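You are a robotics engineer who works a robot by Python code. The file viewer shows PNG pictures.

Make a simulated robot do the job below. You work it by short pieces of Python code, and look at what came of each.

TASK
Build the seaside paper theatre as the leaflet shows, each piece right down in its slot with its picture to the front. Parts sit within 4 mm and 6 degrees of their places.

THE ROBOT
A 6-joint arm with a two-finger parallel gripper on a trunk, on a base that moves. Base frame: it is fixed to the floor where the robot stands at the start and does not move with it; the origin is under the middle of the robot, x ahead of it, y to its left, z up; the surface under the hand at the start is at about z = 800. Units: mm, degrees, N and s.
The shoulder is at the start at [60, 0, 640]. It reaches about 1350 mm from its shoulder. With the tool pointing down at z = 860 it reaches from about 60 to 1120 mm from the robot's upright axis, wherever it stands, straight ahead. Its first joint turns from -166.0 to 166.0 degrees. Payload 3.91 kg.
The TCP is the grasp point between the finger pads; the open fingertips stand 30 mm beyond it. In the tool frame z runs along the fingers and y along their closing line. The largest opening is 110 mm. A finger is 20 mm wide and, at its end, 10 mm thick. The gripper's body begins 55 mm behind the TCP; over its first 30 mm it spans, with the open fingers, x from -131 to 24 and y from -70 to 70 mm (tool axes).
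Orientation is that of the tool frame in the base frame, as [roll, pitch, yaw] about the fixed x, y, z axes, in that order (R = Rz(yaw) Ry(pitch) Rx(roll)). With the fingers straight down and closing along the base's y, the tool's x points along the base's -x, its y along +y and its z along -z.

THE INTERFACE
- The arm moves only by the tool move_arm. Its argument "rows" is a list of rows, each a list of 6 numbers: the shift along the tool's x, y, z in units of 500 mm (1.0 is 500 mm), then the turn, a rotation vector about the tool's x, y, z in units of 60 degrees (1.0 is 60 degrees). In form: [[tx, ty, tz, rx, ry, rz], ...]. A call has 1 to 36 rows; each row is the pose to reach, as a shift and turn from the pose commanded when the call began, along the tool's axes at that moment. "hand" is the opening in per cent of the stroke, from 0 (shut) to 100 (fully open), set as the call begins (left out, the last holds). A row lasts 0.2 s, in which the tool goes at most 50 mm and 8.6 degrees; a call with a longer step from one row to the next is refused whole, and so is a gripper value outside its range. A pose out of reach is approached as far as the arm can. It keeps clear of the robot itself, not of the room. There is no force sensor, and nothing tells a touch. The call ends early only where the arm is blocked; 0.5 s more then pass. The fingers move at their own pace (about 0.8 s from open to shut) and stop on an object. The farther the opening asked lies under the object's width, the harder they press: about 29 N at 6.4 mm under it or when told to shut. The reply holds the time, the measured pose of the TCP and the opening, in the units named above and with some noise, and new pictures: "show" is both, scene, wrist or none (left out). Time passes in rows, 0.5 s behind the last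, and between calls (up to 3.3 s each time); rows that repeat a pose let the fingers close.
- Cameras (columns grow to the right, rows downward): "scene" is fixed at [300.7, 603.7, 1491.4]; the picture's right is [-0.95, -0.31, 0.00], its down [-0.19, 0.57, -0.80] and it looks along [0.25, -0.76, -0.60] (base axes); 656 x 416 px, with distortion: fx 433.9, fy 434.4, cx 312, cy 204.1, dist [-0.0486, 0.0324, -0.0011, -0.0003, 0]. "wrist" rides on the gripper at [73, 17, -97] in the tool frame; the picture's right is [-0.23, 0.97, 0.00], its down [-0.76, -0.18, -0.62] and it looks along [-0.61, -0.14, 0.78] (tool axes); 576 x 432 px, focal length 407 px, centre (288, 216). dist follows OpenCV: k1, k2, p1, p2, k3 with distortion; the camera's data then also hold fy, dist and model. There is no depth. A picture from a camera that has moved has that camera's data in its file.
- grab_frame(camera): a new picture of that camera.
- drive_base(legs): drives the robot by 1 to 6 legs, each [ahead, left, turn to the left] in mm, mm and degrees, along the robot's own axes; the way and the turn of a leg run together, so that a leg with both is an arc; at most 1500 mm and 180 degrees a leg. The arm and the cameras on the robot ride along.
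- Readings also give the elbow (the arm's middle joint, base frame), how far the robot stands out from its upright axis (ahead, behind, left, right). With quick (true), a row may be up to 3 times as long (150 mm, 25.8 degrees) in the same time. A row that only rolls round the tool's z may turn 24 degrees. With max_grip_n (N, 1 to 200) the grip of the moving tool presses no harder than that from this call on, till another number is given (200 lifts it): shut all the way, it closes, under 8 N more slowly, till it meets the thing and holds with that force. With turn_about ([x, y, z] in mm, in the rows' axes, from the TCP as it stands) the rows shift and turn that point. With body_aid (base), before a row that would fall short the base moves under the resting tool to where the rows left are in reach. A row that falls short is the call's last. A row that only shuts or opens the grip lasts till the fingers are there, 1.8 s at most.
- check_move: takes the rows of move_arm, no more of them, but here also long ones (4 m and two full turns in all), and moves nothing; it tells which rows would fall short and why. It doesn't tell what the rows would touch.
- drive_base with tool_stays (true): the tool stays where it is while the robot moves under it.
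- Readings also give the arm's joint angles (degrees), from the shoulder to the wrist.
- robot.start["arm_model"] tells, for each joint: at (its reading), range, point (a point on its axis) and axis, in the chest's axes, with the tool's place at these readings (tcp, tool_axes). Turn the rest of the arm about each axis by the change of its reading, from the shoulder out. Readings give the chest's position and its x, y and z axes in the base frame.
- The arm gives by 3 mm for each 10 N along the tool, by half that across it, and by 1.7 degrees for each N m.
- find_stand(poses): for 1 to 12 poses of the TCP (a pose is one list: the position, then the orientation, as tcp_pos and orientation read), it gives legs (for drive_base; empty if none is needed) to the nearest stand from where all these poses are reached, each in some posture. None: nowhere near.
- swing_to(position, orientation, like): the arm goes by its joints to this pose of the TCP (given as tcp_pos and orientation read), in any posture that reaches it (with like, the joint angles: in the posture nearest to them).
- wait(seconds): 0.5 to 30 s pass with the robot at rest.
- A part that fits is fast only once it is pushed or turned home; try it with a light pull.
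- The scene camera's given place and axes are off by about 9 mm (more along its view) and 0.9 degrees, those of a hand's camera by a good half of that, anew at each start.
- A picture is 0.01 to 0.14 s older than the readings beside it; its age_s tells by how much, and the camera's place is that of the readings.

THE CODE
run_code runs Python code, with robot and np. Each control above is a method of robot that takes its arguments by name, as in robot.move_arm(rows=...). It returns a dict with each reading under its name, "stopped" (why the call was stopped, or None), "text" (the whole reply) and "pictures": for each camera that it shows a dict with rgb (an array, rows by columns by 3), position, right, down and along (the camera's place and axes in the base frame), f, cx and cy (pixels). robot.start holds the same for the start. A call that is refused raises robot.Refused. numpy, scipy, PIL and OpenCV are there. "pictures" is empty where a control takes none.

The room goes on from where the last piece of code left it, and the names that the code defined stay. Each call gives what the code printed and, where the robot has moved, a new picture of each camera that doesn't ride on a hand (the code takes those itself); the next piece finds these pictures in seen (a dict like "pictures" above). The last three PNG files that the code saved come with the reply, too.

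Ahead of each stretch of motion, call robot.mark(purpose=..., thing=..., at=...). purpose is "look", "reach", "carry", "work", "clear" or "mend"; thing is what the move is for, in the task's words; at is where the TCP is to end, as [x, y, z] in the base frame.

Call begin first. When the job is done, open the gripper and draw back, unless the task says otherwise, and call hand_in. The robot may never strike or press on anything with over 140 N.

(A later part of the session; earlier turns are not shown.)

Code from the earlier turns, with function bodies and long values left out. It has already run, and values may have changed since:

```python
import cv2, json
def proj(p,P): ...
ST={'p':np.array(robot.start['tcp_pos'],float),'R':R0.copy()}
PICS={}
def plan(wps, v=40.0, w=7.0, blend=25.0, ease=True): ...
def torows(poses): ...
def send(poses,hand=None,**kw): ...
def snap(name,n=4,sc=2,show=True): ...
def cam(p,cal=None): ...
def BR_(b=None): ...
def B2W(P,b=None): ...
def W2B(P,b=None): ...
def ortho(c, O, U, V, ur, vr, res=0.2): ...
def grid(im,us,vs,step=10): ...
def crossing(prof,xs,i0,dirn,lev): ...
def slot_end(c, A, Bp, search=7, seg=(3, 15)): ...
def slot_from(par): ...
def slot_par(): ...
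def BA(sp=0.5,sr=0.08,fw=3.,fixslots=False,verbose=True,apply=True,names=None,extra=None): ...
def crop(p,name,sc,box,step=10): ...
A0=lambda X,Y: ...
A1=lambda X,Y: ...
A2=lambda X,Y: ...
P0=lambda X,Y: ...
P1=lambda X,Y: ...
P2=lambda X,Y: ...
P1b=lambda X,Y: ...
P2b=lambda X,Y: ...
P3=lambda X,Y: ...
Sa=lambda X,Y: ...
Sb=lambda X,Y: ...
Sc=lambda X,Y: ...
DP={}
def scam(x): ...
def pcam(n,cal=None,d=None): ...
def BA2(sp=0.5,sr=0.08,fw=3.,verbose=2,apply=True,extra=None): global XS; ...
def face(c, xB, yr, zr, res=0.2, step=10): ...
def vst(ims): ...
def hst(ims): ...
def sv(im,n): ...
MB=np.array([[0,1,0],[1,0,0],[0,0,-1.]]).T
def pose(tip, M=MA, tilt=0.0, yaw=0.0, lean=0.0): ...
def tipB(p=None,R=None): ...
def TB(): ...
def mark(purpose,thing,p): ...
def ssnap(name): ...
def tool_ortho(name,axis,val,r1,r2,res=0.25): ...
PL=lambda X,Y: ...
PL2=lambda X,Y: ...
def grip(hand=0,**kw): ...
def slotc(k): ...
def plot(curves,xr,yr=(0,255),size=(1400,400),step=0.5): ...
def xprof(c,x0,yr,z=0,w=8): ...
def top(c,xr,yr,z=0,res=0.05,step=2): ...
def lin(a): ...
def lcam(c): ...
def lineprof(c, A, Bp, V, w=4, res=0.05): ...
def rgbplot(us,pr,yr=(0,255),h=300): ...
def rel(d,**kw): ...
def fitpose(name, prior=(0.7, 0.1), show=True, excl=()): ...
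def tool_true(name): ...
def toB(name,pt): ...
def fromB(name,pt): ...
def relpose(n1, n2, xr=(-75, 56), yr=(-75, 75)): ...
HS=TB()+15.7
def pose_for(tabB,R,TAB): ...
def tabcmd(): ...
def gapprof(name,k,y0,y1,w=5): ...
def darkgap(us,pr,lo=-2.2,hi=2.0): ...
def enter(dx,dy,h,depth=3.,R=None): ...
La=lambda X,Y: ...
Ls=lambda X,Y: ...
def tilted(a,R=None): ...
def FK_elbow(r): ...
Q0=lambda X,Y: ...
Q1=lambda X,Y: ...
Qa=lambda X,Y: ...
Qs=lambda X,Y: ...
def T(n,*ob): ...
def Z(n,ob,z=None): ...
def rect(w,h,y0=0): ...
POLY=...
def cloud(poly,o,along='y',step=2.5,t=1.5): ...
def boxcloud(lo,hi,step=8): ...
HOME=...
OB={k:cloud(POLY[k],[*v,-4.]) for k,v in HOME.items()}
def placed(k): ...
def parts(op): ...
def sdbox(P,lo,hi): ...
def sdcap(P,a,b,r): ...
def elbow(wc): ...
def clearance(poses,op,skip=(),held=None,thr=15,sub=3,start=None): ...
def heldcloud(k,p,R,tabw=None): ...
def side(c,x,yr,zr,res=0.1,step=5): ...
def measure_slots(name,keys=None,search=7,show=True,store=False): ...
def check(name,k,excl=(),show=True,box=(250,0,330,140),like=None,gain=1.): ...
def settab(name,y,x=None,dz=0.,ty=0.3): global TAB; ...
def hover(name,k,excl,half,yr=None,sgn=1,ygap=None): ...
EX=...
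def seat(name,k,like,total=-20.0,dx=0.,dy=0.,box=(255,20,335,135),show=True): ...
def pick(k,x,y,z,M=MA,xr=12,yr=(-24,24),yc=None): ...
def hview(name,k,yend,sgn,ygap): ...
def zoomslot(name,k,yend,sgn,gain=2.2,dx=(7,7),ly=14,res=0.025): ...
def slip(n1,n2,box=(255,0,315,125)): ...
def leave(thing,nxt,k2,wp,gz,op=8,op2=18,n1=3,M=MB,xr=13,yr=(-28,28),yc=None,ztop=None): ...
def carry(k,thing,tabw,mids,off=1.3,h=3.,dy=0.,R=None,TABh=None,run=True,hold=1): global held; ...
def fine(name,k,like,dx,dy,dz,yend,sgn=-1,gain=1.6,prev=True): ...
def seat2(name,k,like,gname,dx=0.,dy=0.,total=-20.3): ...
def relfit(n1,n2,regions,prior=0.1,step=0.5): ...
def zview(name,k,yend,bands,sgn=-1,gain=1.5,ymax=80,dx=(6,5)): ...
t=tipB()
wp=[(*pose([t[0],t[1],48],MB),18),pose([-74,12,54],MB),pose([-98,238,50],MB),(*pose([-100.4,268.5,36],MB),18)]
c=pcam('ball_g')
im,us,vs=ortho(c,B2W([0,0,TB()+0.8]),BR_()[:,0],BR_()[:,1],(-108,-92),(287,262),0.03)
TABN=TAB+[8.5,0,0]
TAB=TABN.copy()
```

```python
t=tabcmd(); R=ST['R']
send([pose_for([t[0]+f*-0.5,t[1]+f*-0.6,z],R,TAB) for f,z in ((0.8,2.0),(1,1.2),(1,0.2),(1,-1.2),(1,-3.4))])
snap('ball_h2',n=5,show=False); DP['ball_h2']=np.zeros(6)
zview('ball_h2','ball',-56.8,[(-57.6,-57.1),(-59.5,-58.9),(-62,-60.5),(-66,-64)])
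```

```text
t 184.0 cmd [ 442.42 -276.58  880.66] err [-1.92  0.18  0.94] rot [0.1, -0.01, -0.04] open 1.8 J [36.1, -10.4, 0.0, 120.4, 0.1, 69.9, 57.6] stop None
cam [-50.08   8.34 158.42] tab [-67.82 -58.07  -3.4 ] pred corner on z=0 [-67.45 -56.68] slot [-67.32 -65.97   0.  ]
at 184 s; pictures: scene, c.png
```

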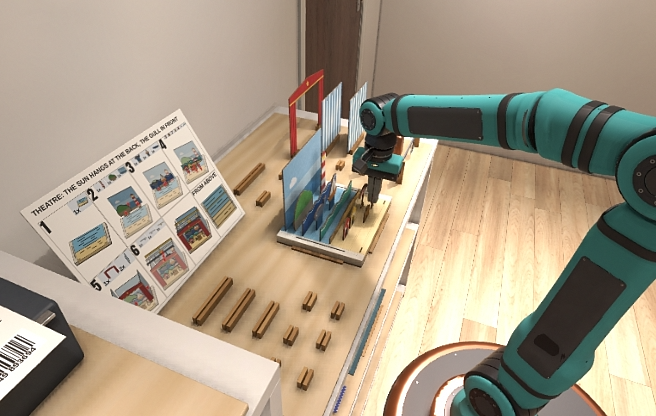

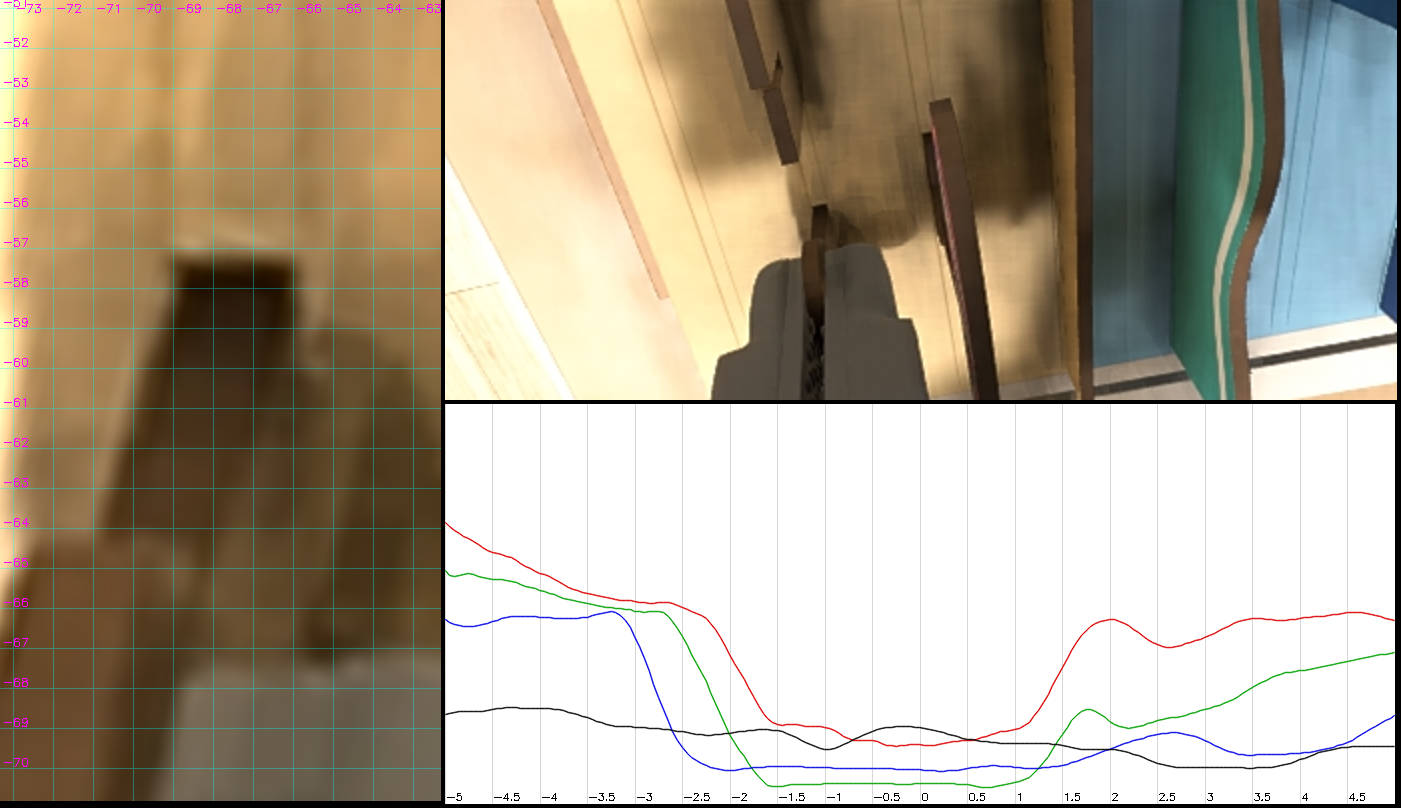

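```python
t=tabcmd(); rel([0,0,-20.8-t[2]],v=7)
snap('ball_h3',n=5,show=False); DP['ball_h3']=np.zeros(6); c=ssnap('ball_h3')
sv(hst([slip('ball_h','ball_h3',(255,20,325,145))*1.6,crop(c,None,7,(300,150,410,257))]),'a.png')
print(tipB())
```

```text
t 185.1 cmd [ 442.42 -276.58  863.26] err [-2.32  0.88  4.04] rot [-0.21, -0.09, -0.04] open 1.8 J [36.0, -10.2, 0.0, 121.7, 0.0, 68.2, 57.8] stop None
[-68.12 -66.77   4.59]
at 185 s; pictures: scene, a.png
```

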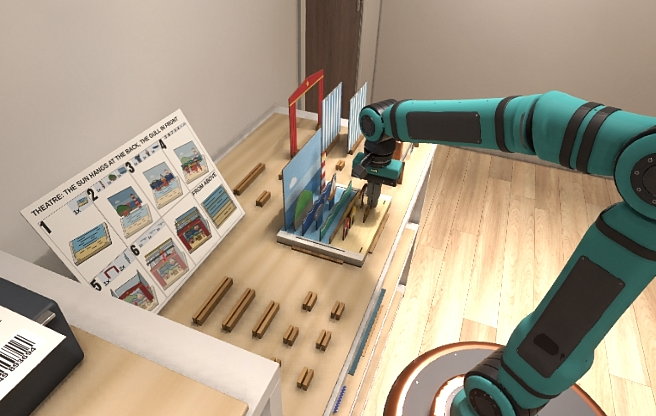

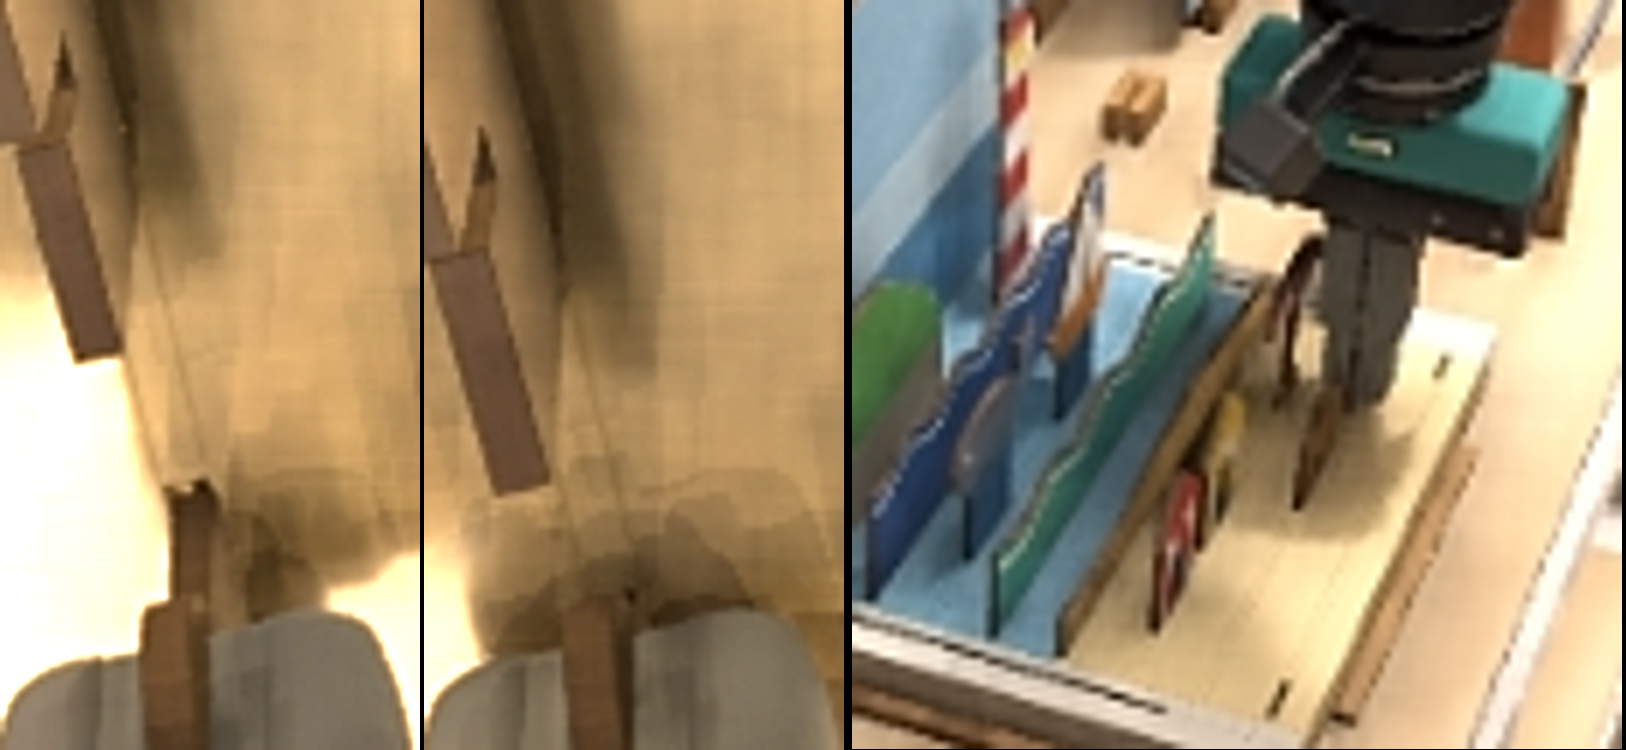

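```python
placed('ball'); EX.append('ball')
def preview(p,R,lines,bg='ball_a'):
    c=cam({'cmd_p':p,'cmd_R':R,'rgb':PICS[bg]['rgb']},None); im=np.ascontiguousarray(PICS[bg]['rgb']).astype(np.uint8).copy()
    cols=[(255,0,0),(0,255,0),(0,0,255),(255,255,0),(255,0,255),(0,255,255)]
    for i,L in enumerate(lines):
        L=np.array(L,float); P=np.vstack([np.linspace(L[j],L[j+1],40) for j in range(len(L)-1)]); W=B2W(P)
        ok=(W-c['position'])@c['along']>20; uv=proj(c,W[ok])
        for u,v in uv:
            if 0<=u<576 and 0<=v<432: cv2.circle(im,(int(u),int(v)),1,cols[i%6],-1)
    return im
def rect(x,yc,w,z0,z1): return [(x,yc-w,z0),(x,yc+w,z0),(x,yc+w,z1),(x,yc-w,z1),(x,yc-w,z0)]
arch=[(231,-345+a,b-4) for a,b in POLY['arch']+POLY['arch'][:1]]
lines=[rect(81,-385,82,-4,172),rect(151,-345,82,-4,172),arch]
ims=[preview(*pose(t,MB),lines) for t in ([60,-220,215],[110,-265,225],[150,-310,225],[185,-345,222],[231,-390,201])]
ims.append(preview(*pose([231,-390,150],MB),lines,'ball_g'))
sv(vst([hst(ims[:3]),hst(ims[3:])]),'c.png')
print({k:(OB[k].min(0),OB[k].max(0)) for k in ('wallA','wallB','arch','cloud','sun','gull')})
print(robot.find_stand(poses=[[*pose([231,-390,205],MB)[0],180,0,86.2]]) ['text'])
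```

```text
{'wallA': (array([  79.5, -467. ,   -4. ]), array([  82.5, -303. ,  171. ])), 'wallB': (array([ 149.5, -427. ,   -4. ]), array([ 152.5, -263. ,  171. ])), 'arch': (array([ 229.5, -473. ,   -4. ]), array([ 232.5, -217. ,  191. ])), 'cloud': (array([   9.1, -475. ,   36.6]), array([  12.1, -215. ,   54.6])), 'sun': (array([ -45.7, -475. ,   36.6]), array([ -42.7, -215. ,   54.6])), 'gull': (array([-100.5, -475. ,   36.6]), array([ -97.5, -215. ,   54.6]))}
legs: [[0.0, -450.0, 0.0]]
at 185 s; pictures: scene, c.png
```

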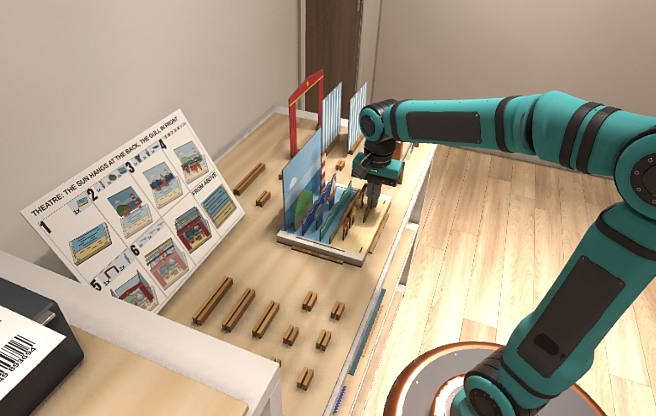

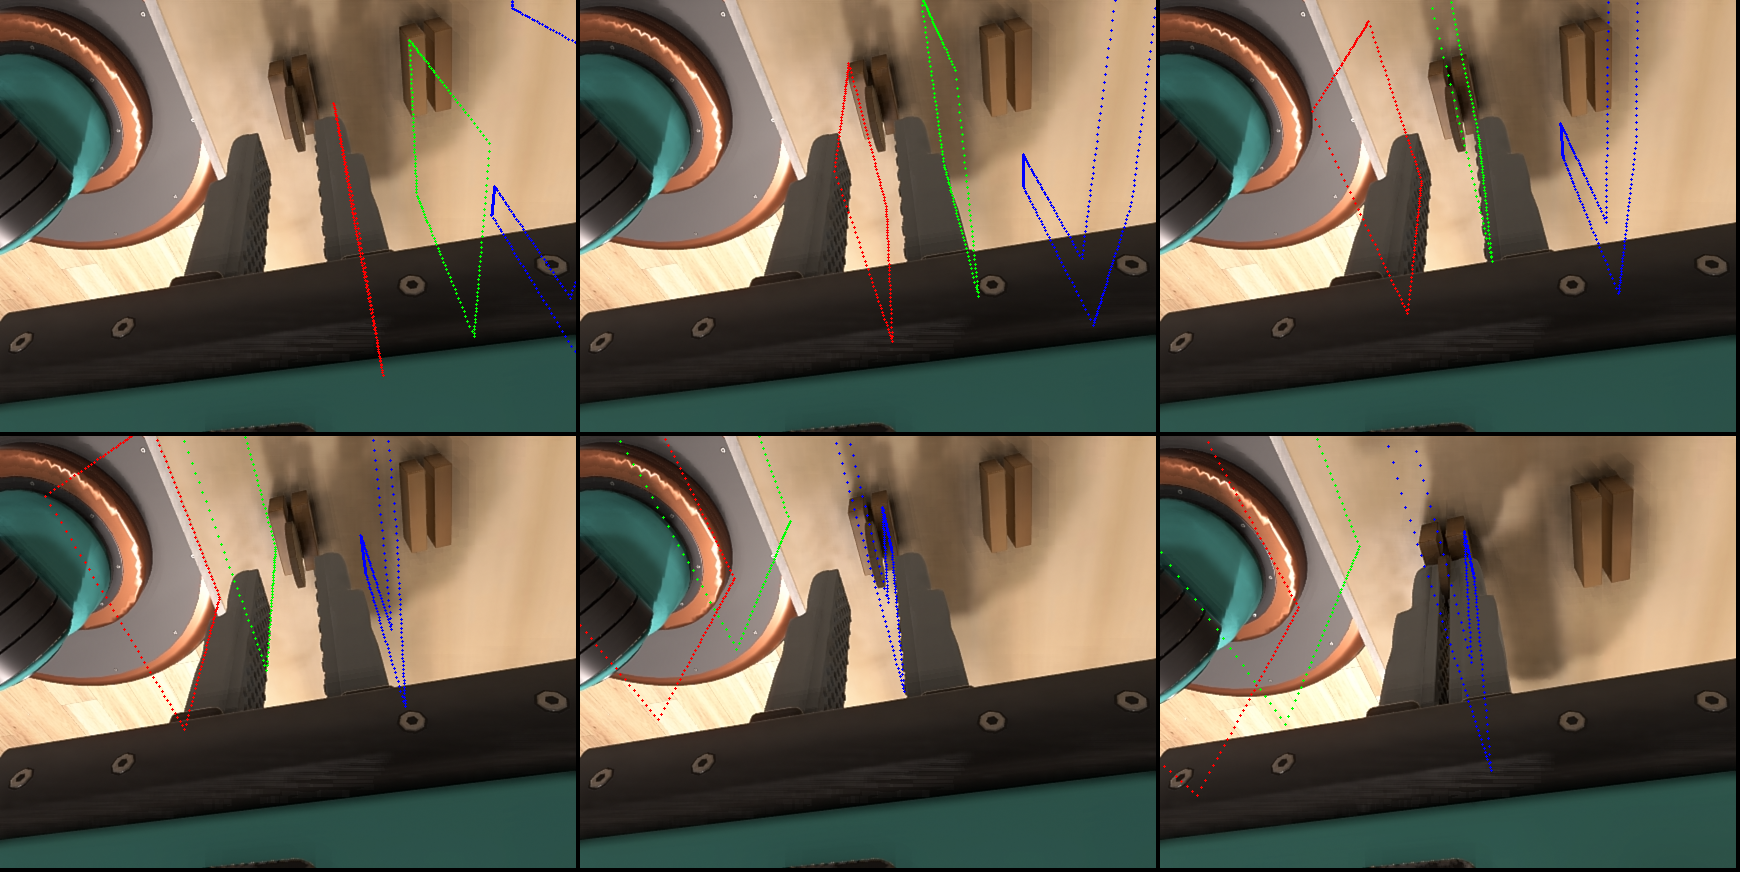

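```python
t=tipB()
wp=[(*pose([t[0],t[1],42],MB),18),(*pose([-66,-85,85],MB),30),pose([30,-190,205],MB),pose([182,-328,222],MB)]
ps_=plan(wp); d=clearance(ps_[:3],8.8,thr=12); d2=clearance(ps_[3:],20,thr=25,start=ps_[2])
full=ps_+[pose([231,-390,201],MB),pose([231,-390,148],MB),pose([231,-390,178],MB)]
txt=robot.check_move(rows=torows(full))['text']; print(txt)
assert min(d,d2)>0.8 and 'every row' in txt
mark('clear','ball',wp[0][0]); grip(8); send(ps_[:3])
mark('reach','arch',pose([231,-390,148],MB)[0]); send(ps_[3:],hand=18)
snap('arch_w',n=6,sc=2)
```

```text
clear: ball/tip+ 2@1, ball/fing+ 3@1, ball/tip- 4@1, ball/fing- 4@1, parasol/fing+ 5@3, parasol/carr+ 5@1, base/tip+ 6@1, base/tip- 6@1, parasol/tip+ 9@3  rows 3
  clear: parasol/tip+ 3@1, parasol/fing+ 13@1  rows 12
every row is in reach
t 185.9 cmd [ 442.42 -276.58  863.26] err [-2.52  1.18  0.24] rot [-0.21, -0.09, -0.04] open 9.9 J [35.9, -10.1, 0.0, 122.0, -0.1, 67.8, 57.9] stop None
t 187.1 cmd [ 442.51 -278.49  905.13] err [-2.01  0.79  1.77] rot [-0.21, -0.09, -0.04] open 9.9 J [36.1, -11.1, 0.0, 118.3, -0.1, 72.5, 57.7] stop None
t 190.1 cmd [ 674.85 -553.67 1080.67] err [-2.45  1.07  2.43] rot [-0.1, 0.01, -0.04] open 19.8 J [42.1, 24.1, 0.0, 57.0, -0.1, 98.5, 51.6] stop None
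at 190 s; pictures: scene, arch_w.png
```

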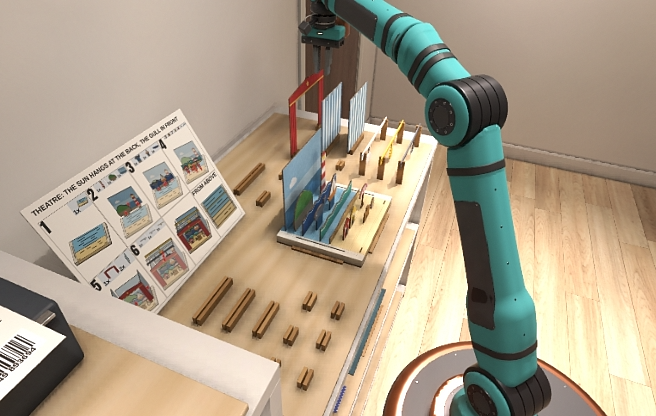

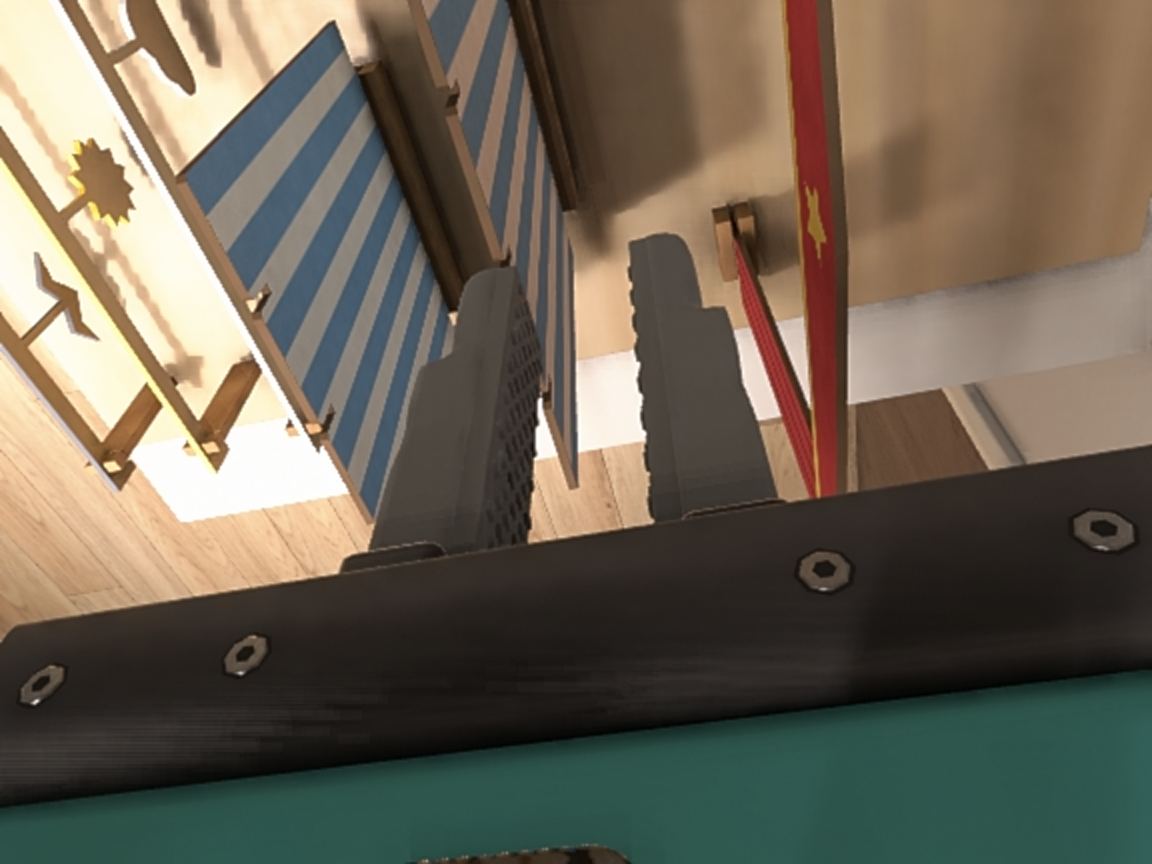

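```python
c=pcam('arch_w'); print(W2B(c['position']))
sv(hst([side(c,82.5,(-285,-485),(200,-30),0.25,10),side(c,152.5,(-265,-445),(200,-30),0.25,10)]),'a.png')
sv(hst([top(c,(70,92),(-295,-475),172,0.17,4),top(c,(140,162),(-265,-445),172,0.17,4),top(c,(220,242),(-290,-470),190,0.17,4),crop('arch_w',None,5,(80,80,200,280))]),'c.png')
```

```text
[ 200.04 -252.89  358.43]
at 190 s; pictures: a.png, c.png
```

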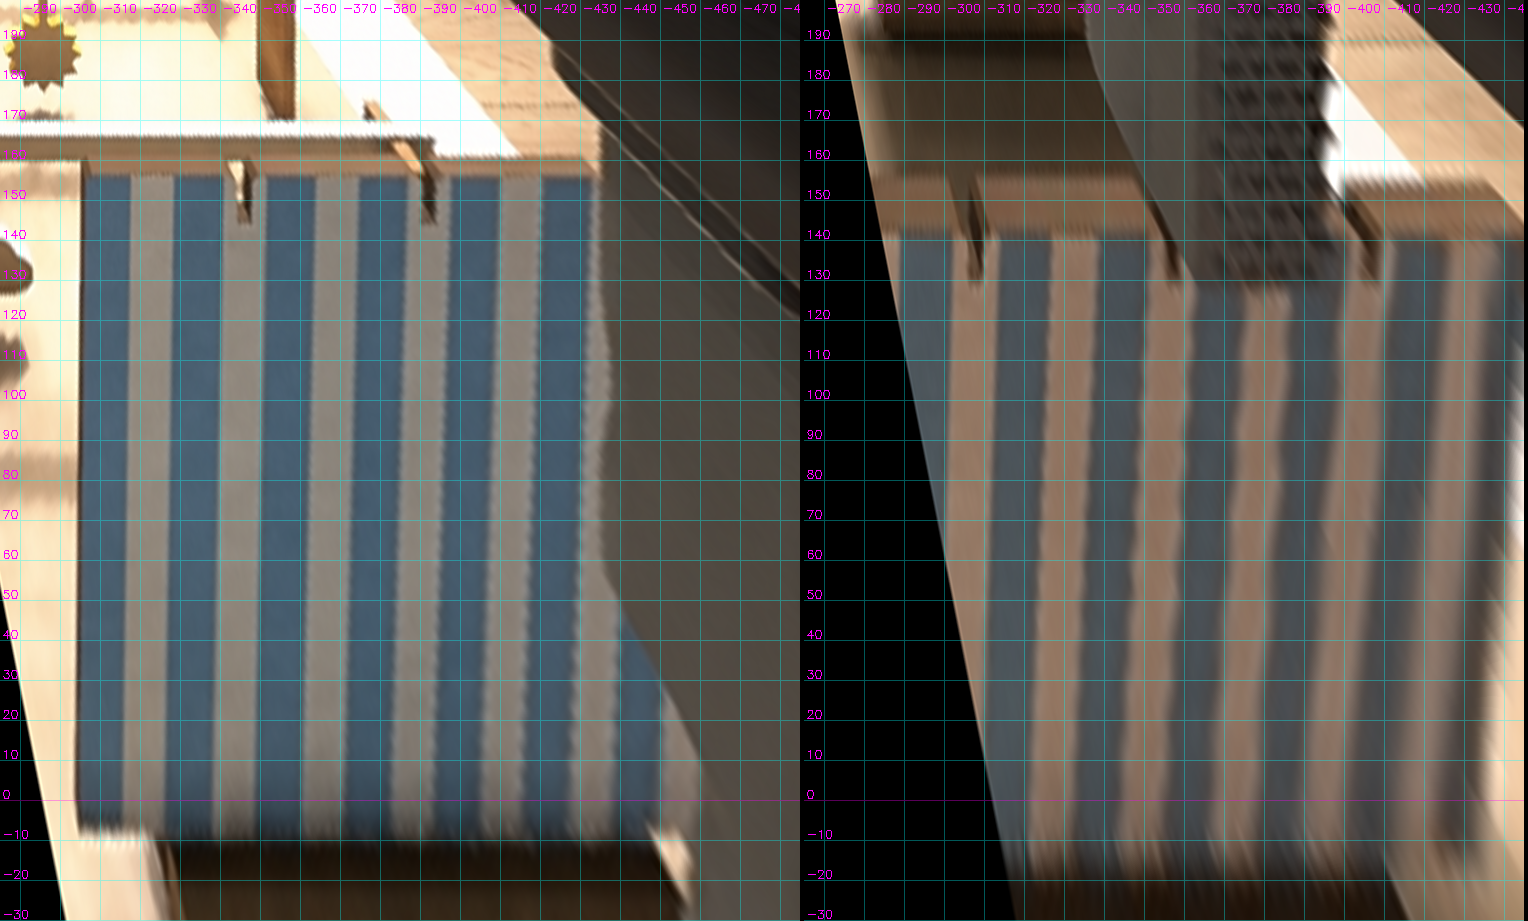

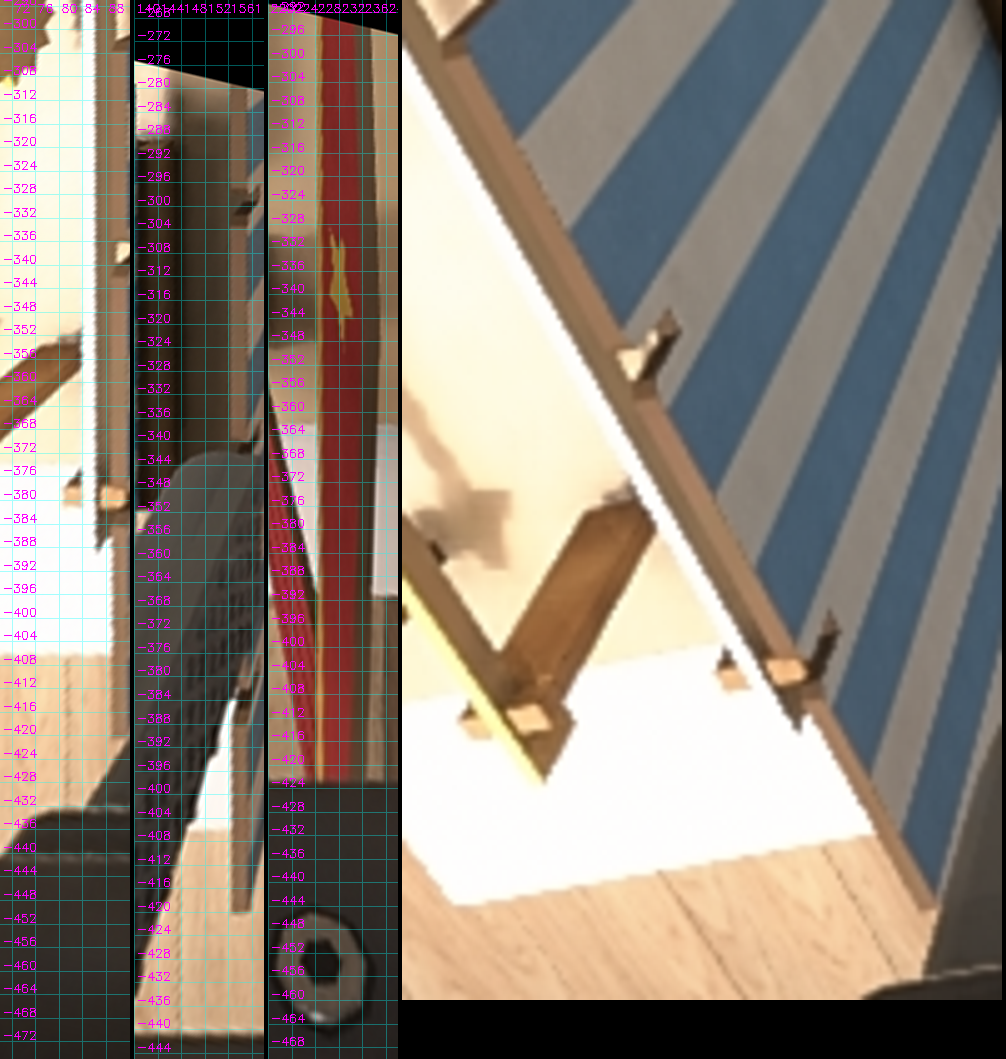

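```python
def topy(c,xr,yr,z,res,step=5):
    im,us,vs=ortho(c,B2W([0,0,z]),BR_()[:,1],BR_()[:,0],yr,xr,res); return grid(im,us,vs,step)
sv(vst([topy(c,(68,98),(-295,-450),160,0.095),topy(c,(142,166),(-285,-440),160,0.095)]),'c.png')
```

```text
at 190 s; pictures: c.png
```

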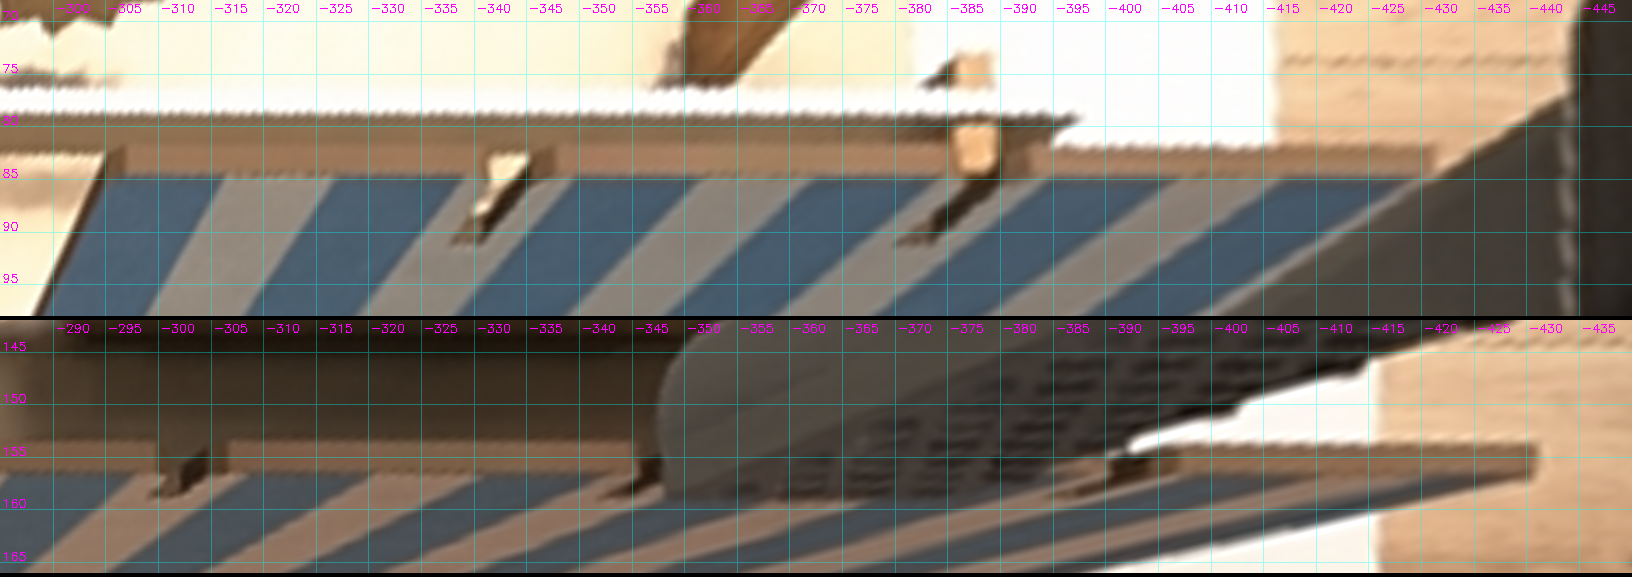

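```python
sv(vst([topy(c,(70,110),(-290,-470),HS,0.11),topy(c,(140,180),(-290,-470),HS,0.11),topy(c,(215,255),(-400,-490),HS,0.11)]),'c.png')
```

```text
at 190 s; pictures: c.png
```

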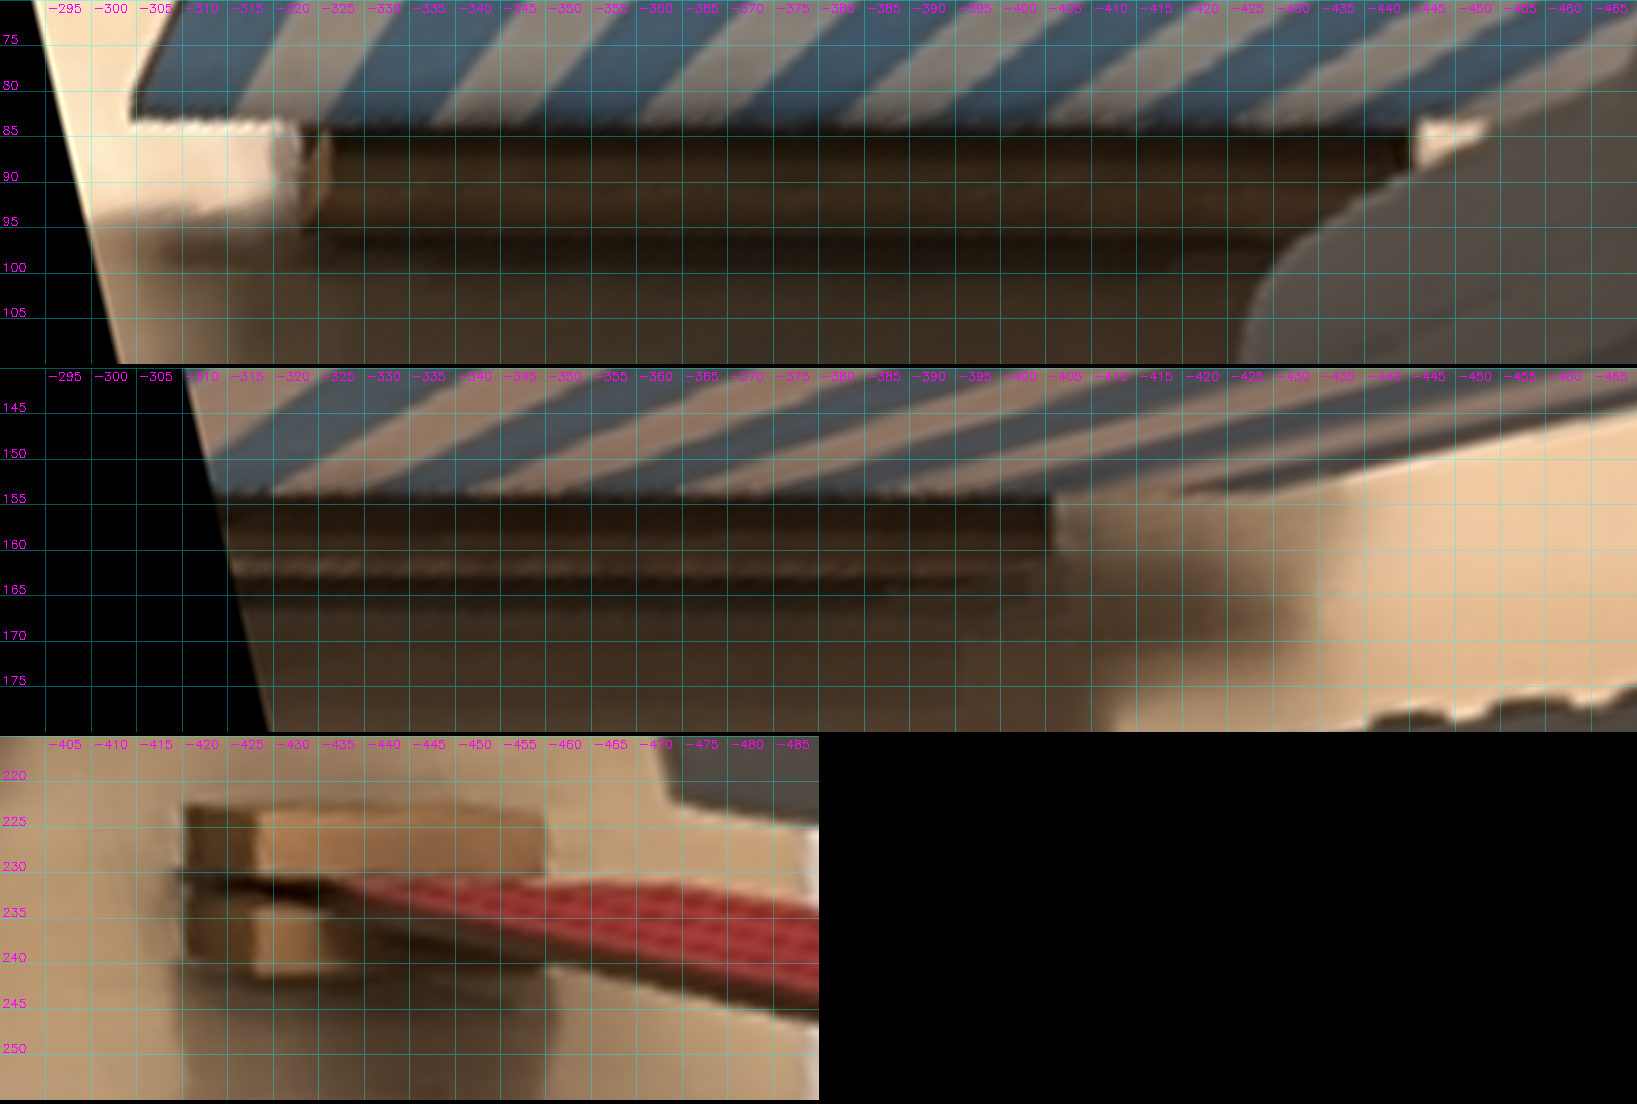

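```python
ps_=plan([(*pose([232,-391,208],MB),30)]); clearance(ps_,20,thr=20); send(ps_)
snap('arch_a',n=6,sc=2); c=pcam('arch_a')
sv(hst([top(c,(219,245),(-420,-470),HS,0.06),top(c,(219,245),(-345,-420),188,0.08,4),crop('arch_a',None,3,(180,0,400,290))]),'c.png'); print(W2B(c['position']))
```

```text
clear: all > 20  rows 5
t 191.5 cmd [ 720.61 -619.82 1066.67] err [-1.61 -0.18  1.53] rot [-0.1, 0.01, -0.04] open 19.8 J [43.3, 35.0, 0.0, 40.8, 0.0, 103.8, 50.5] stop None
[ 250.04 -315.89  344.43]
at 192 s; pictures: scene, arch_a.png, c.png
```

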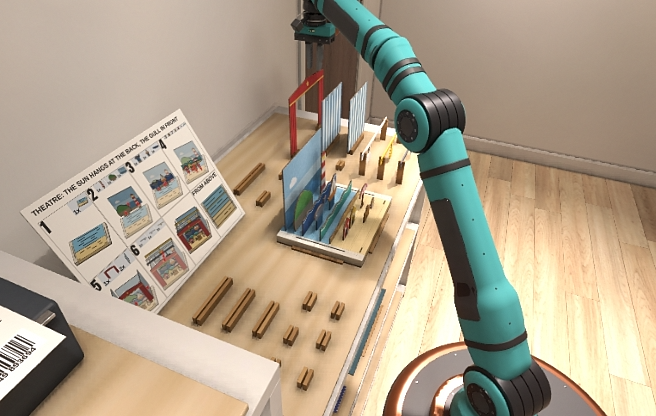

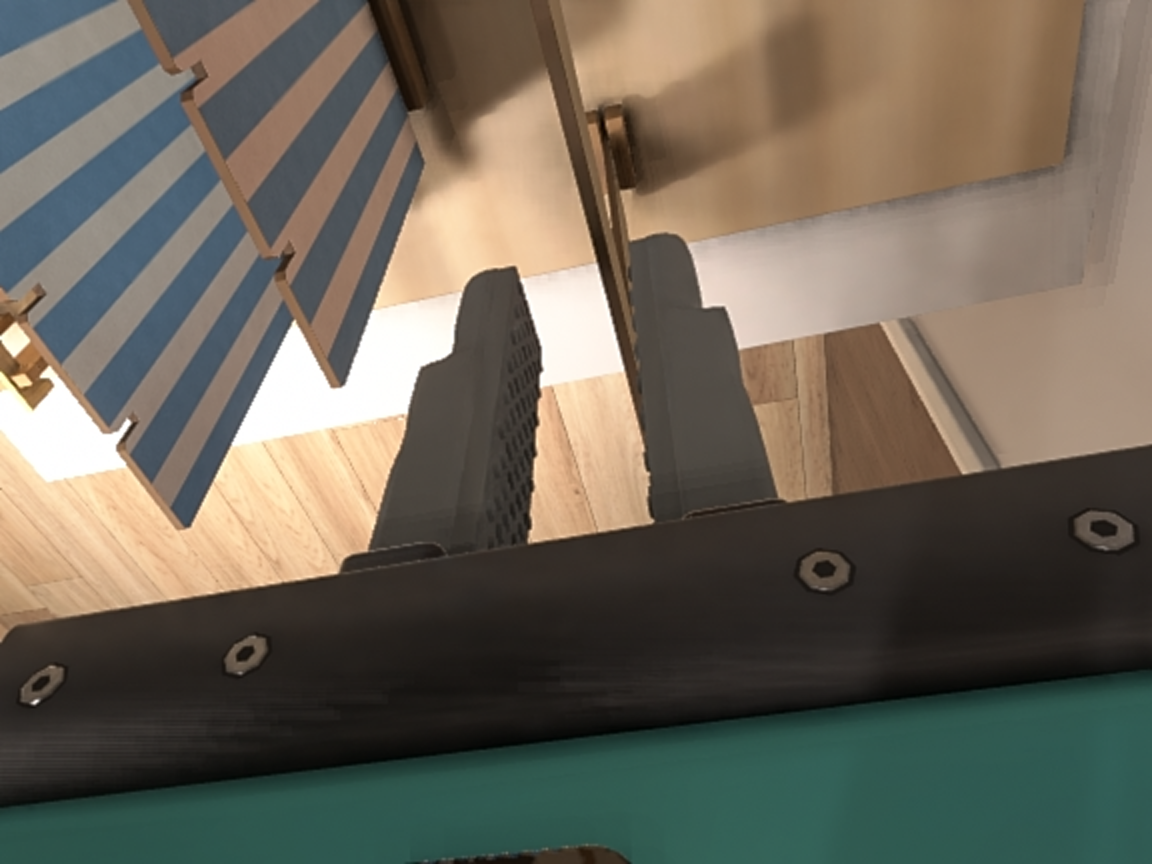

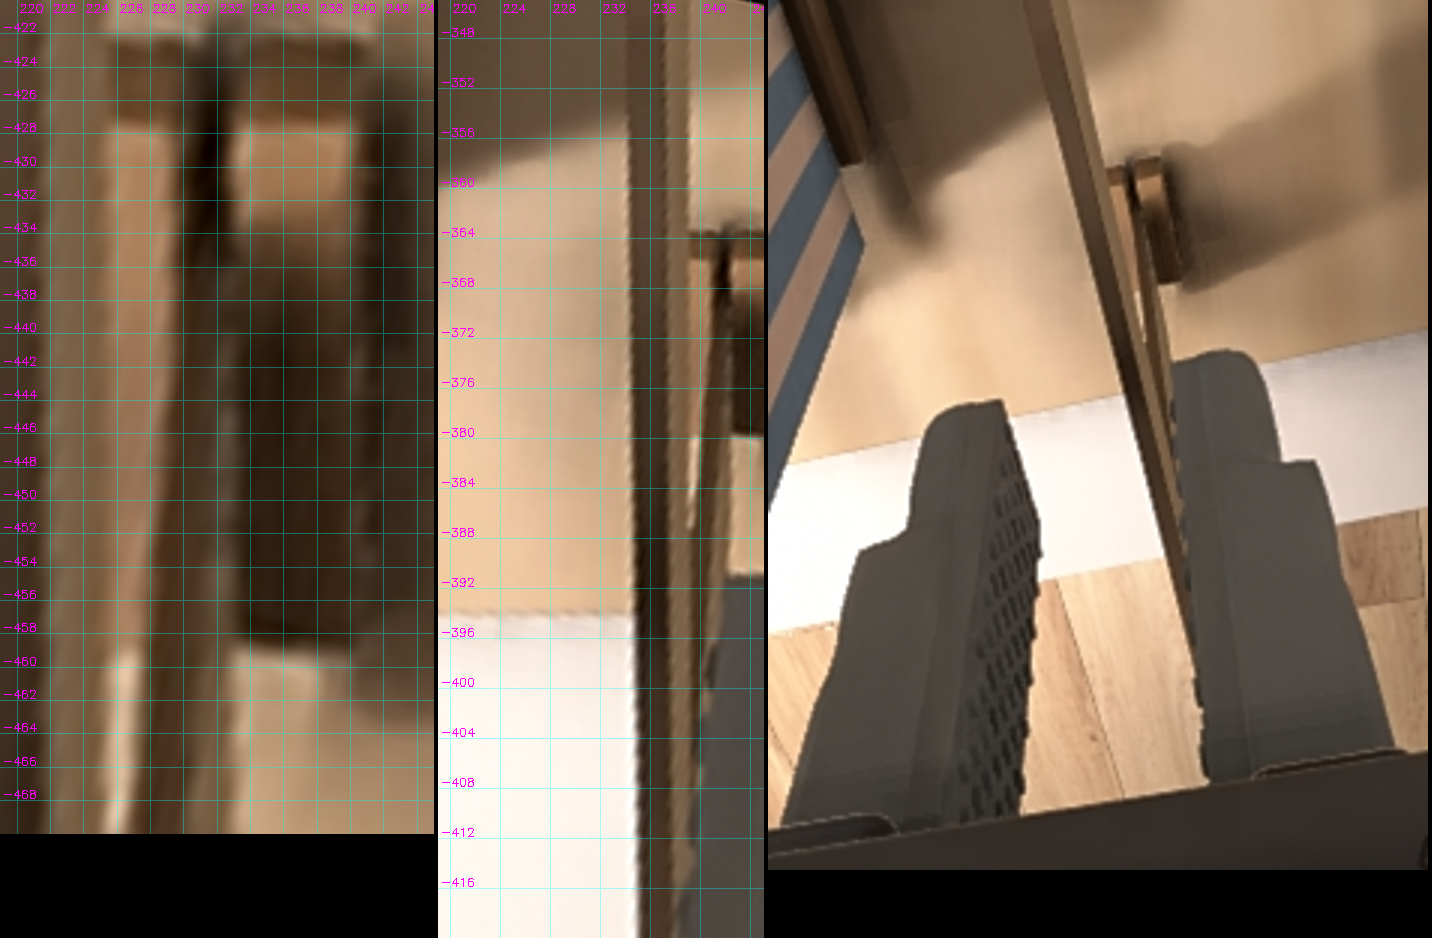

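```python
ps_=plan([(*pose([234,-391,188],MB),20),(*pose([231.5,-391,148],MB),22)]); d=clearance(ps_,20,thr=15,skip=('arch',)); assert d>2
send(ps_); grip(0)
snap('arch_g',n=8,show=False); c=pcam('arch_g'); ssnap('arch_g')
sv(hst([top(c,(219,245),(-418,-466),HS,0.055)*1.3,top(c,(219,245),(-418,-466),TB()+0.8,0.055)*1.3,crop('arch_g',None,6,(250,0,330,146))]),'c.png'); print(W2B(c['position']))
```

```text
clear: all > 15  rows 5
t 193.8 cmd [ 720.11 -619.78 1006.67] err [-1.51  0.58  2.73] rot [-0.1, 0.01, -0.04] open 19.8 J [43.3, 32.5, 0.0, 51.4, 0.0, 95.7, 50.5] stop None
t 194.3 cmd [ 720.11 -619.78 1006.67] err [-1.91  1.08  2.83] rot [-0.1, 0.01, -0.04] open 2.2 J [43.3, 32.4, 0.0, 51.5, 0.0, 95.7, 50.5] stop None
[ 249.54 -315.89  284.43]
at 194 s; pictures: scene, c.png
```

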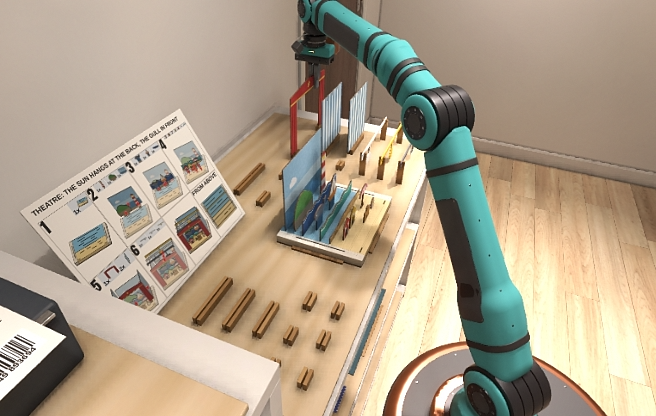

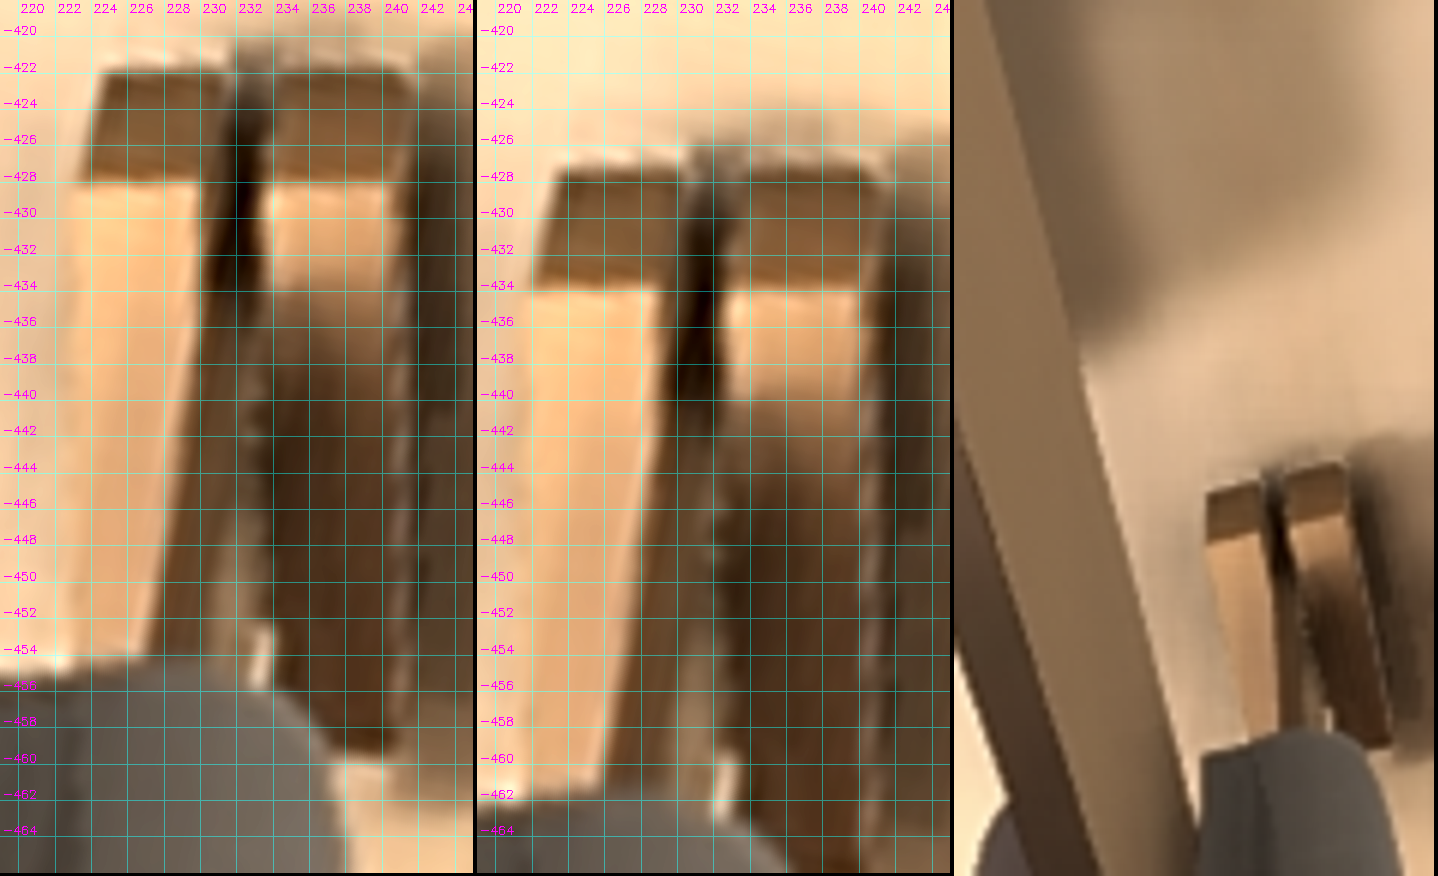

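```python
settab('arch_g',-444.0); TABR=TAB.copy(); TABN=TAB+[8.5,0,0]; TABLc=TAB+[195.7,0,0]; TABM=TAB+[97.85,0,0]
R0_=ST['R'].copy(); RT=tilted(1.2,R0_)
P=np.vstack([cloud(POLY['arch'],[231.5,-346.1,-4.])]+[cloud([(-8.5,-17.5),(8.5,-17.5),(8.5,0),(-8.5,0)],[231.5,y,-4.]) for y in (-444,-248.3)])
held=(B2W(P)-ST['p'])@ST['R']
t=W2B(ST['p']+ST['R']@TABM); s=slotc('archR')
wp=[(*pose_for(t+[0,0,24],R0_,TABM),16),(*pose_for([212,-275,70],R0_,TABM),32),pose_for([180,-140,186],R0_,TABM),pose_for([125,-70,194],R0_,TABM),pose_for([55,-20,190],RT,TABM),pose_for([-65,0,95],RT,TABM),(*pose_for([s[0],s[1],25],RT,TABR),28),(*pose_for([s[0],s[1],8.5],RT,TABR),12),(*pose_for([s[0]-0.3,s[1],3.5],RT,TABR),2.5)]
ps_=plan(wp); d=clearance(ps_,3,skip=('arch','table'),held=held,thr=25)
txt=robot.check_move(rows=torows(ps_))['text']; print(txt,len(ps_))
```

```text
TAB [-53.     0.3  199.39]
  clear: base/held 3@25, sky/held 21@14, ball/held 23@22  rows 25
every row is in reach 25
at 194 s; pictures: scene
```

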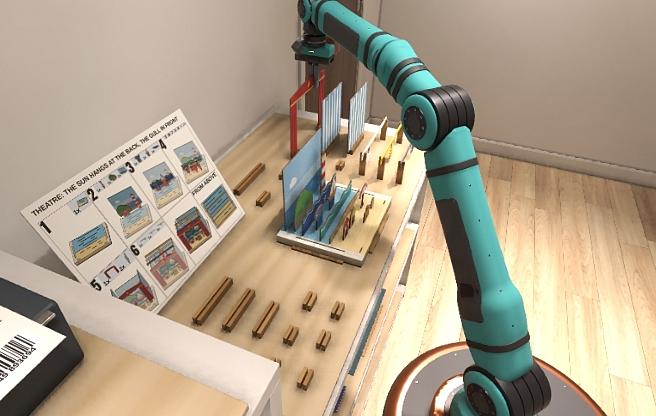

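```python
mark('carry','arch',pose_for([s[0],s[1],-17.5],R0_,TABR)[0]); send(ps_)
TAB=TABN.copy()
snap('arch_h',n=8,sc=2); DP['arch_h']=np.zeros(6); ssnap('arch_h')
try: fitpose('arch_h',excl=tuple(EX)+('archR','archL'),prior=(2,0.2))
except Exception as e: print('no fit')
zview('arch_h','archR',-88.8,[(-89.6,-89.1),(-92,-91),(-96,-94),(-104,-100)],dx=(7,7))
```

```text
t 200.2 cmd [ 419.86 -257.43 1032.63] err [-0.86  2.03  2.37] rot [-0.0, -0.0, -0.14] open 2.1 J [36.1, -15.0, 0.0, 108.2, 1.1, 87.4, 57.7] stop None
arch_h n 2 rms 0.03 dev(B) [  0.96  -2.93 -11.78] rot(B) [-0.03  0.05  0.  ]
cam [-72.8   20.87 300.1 ] tab [-90.8  -92.49  -8.08] pred corner on z=0 [-90.33 -89.52] slot [-91.28 -97.95   0.  ]
at 200 s; pictures: scene, arch_h.png, c.png
```

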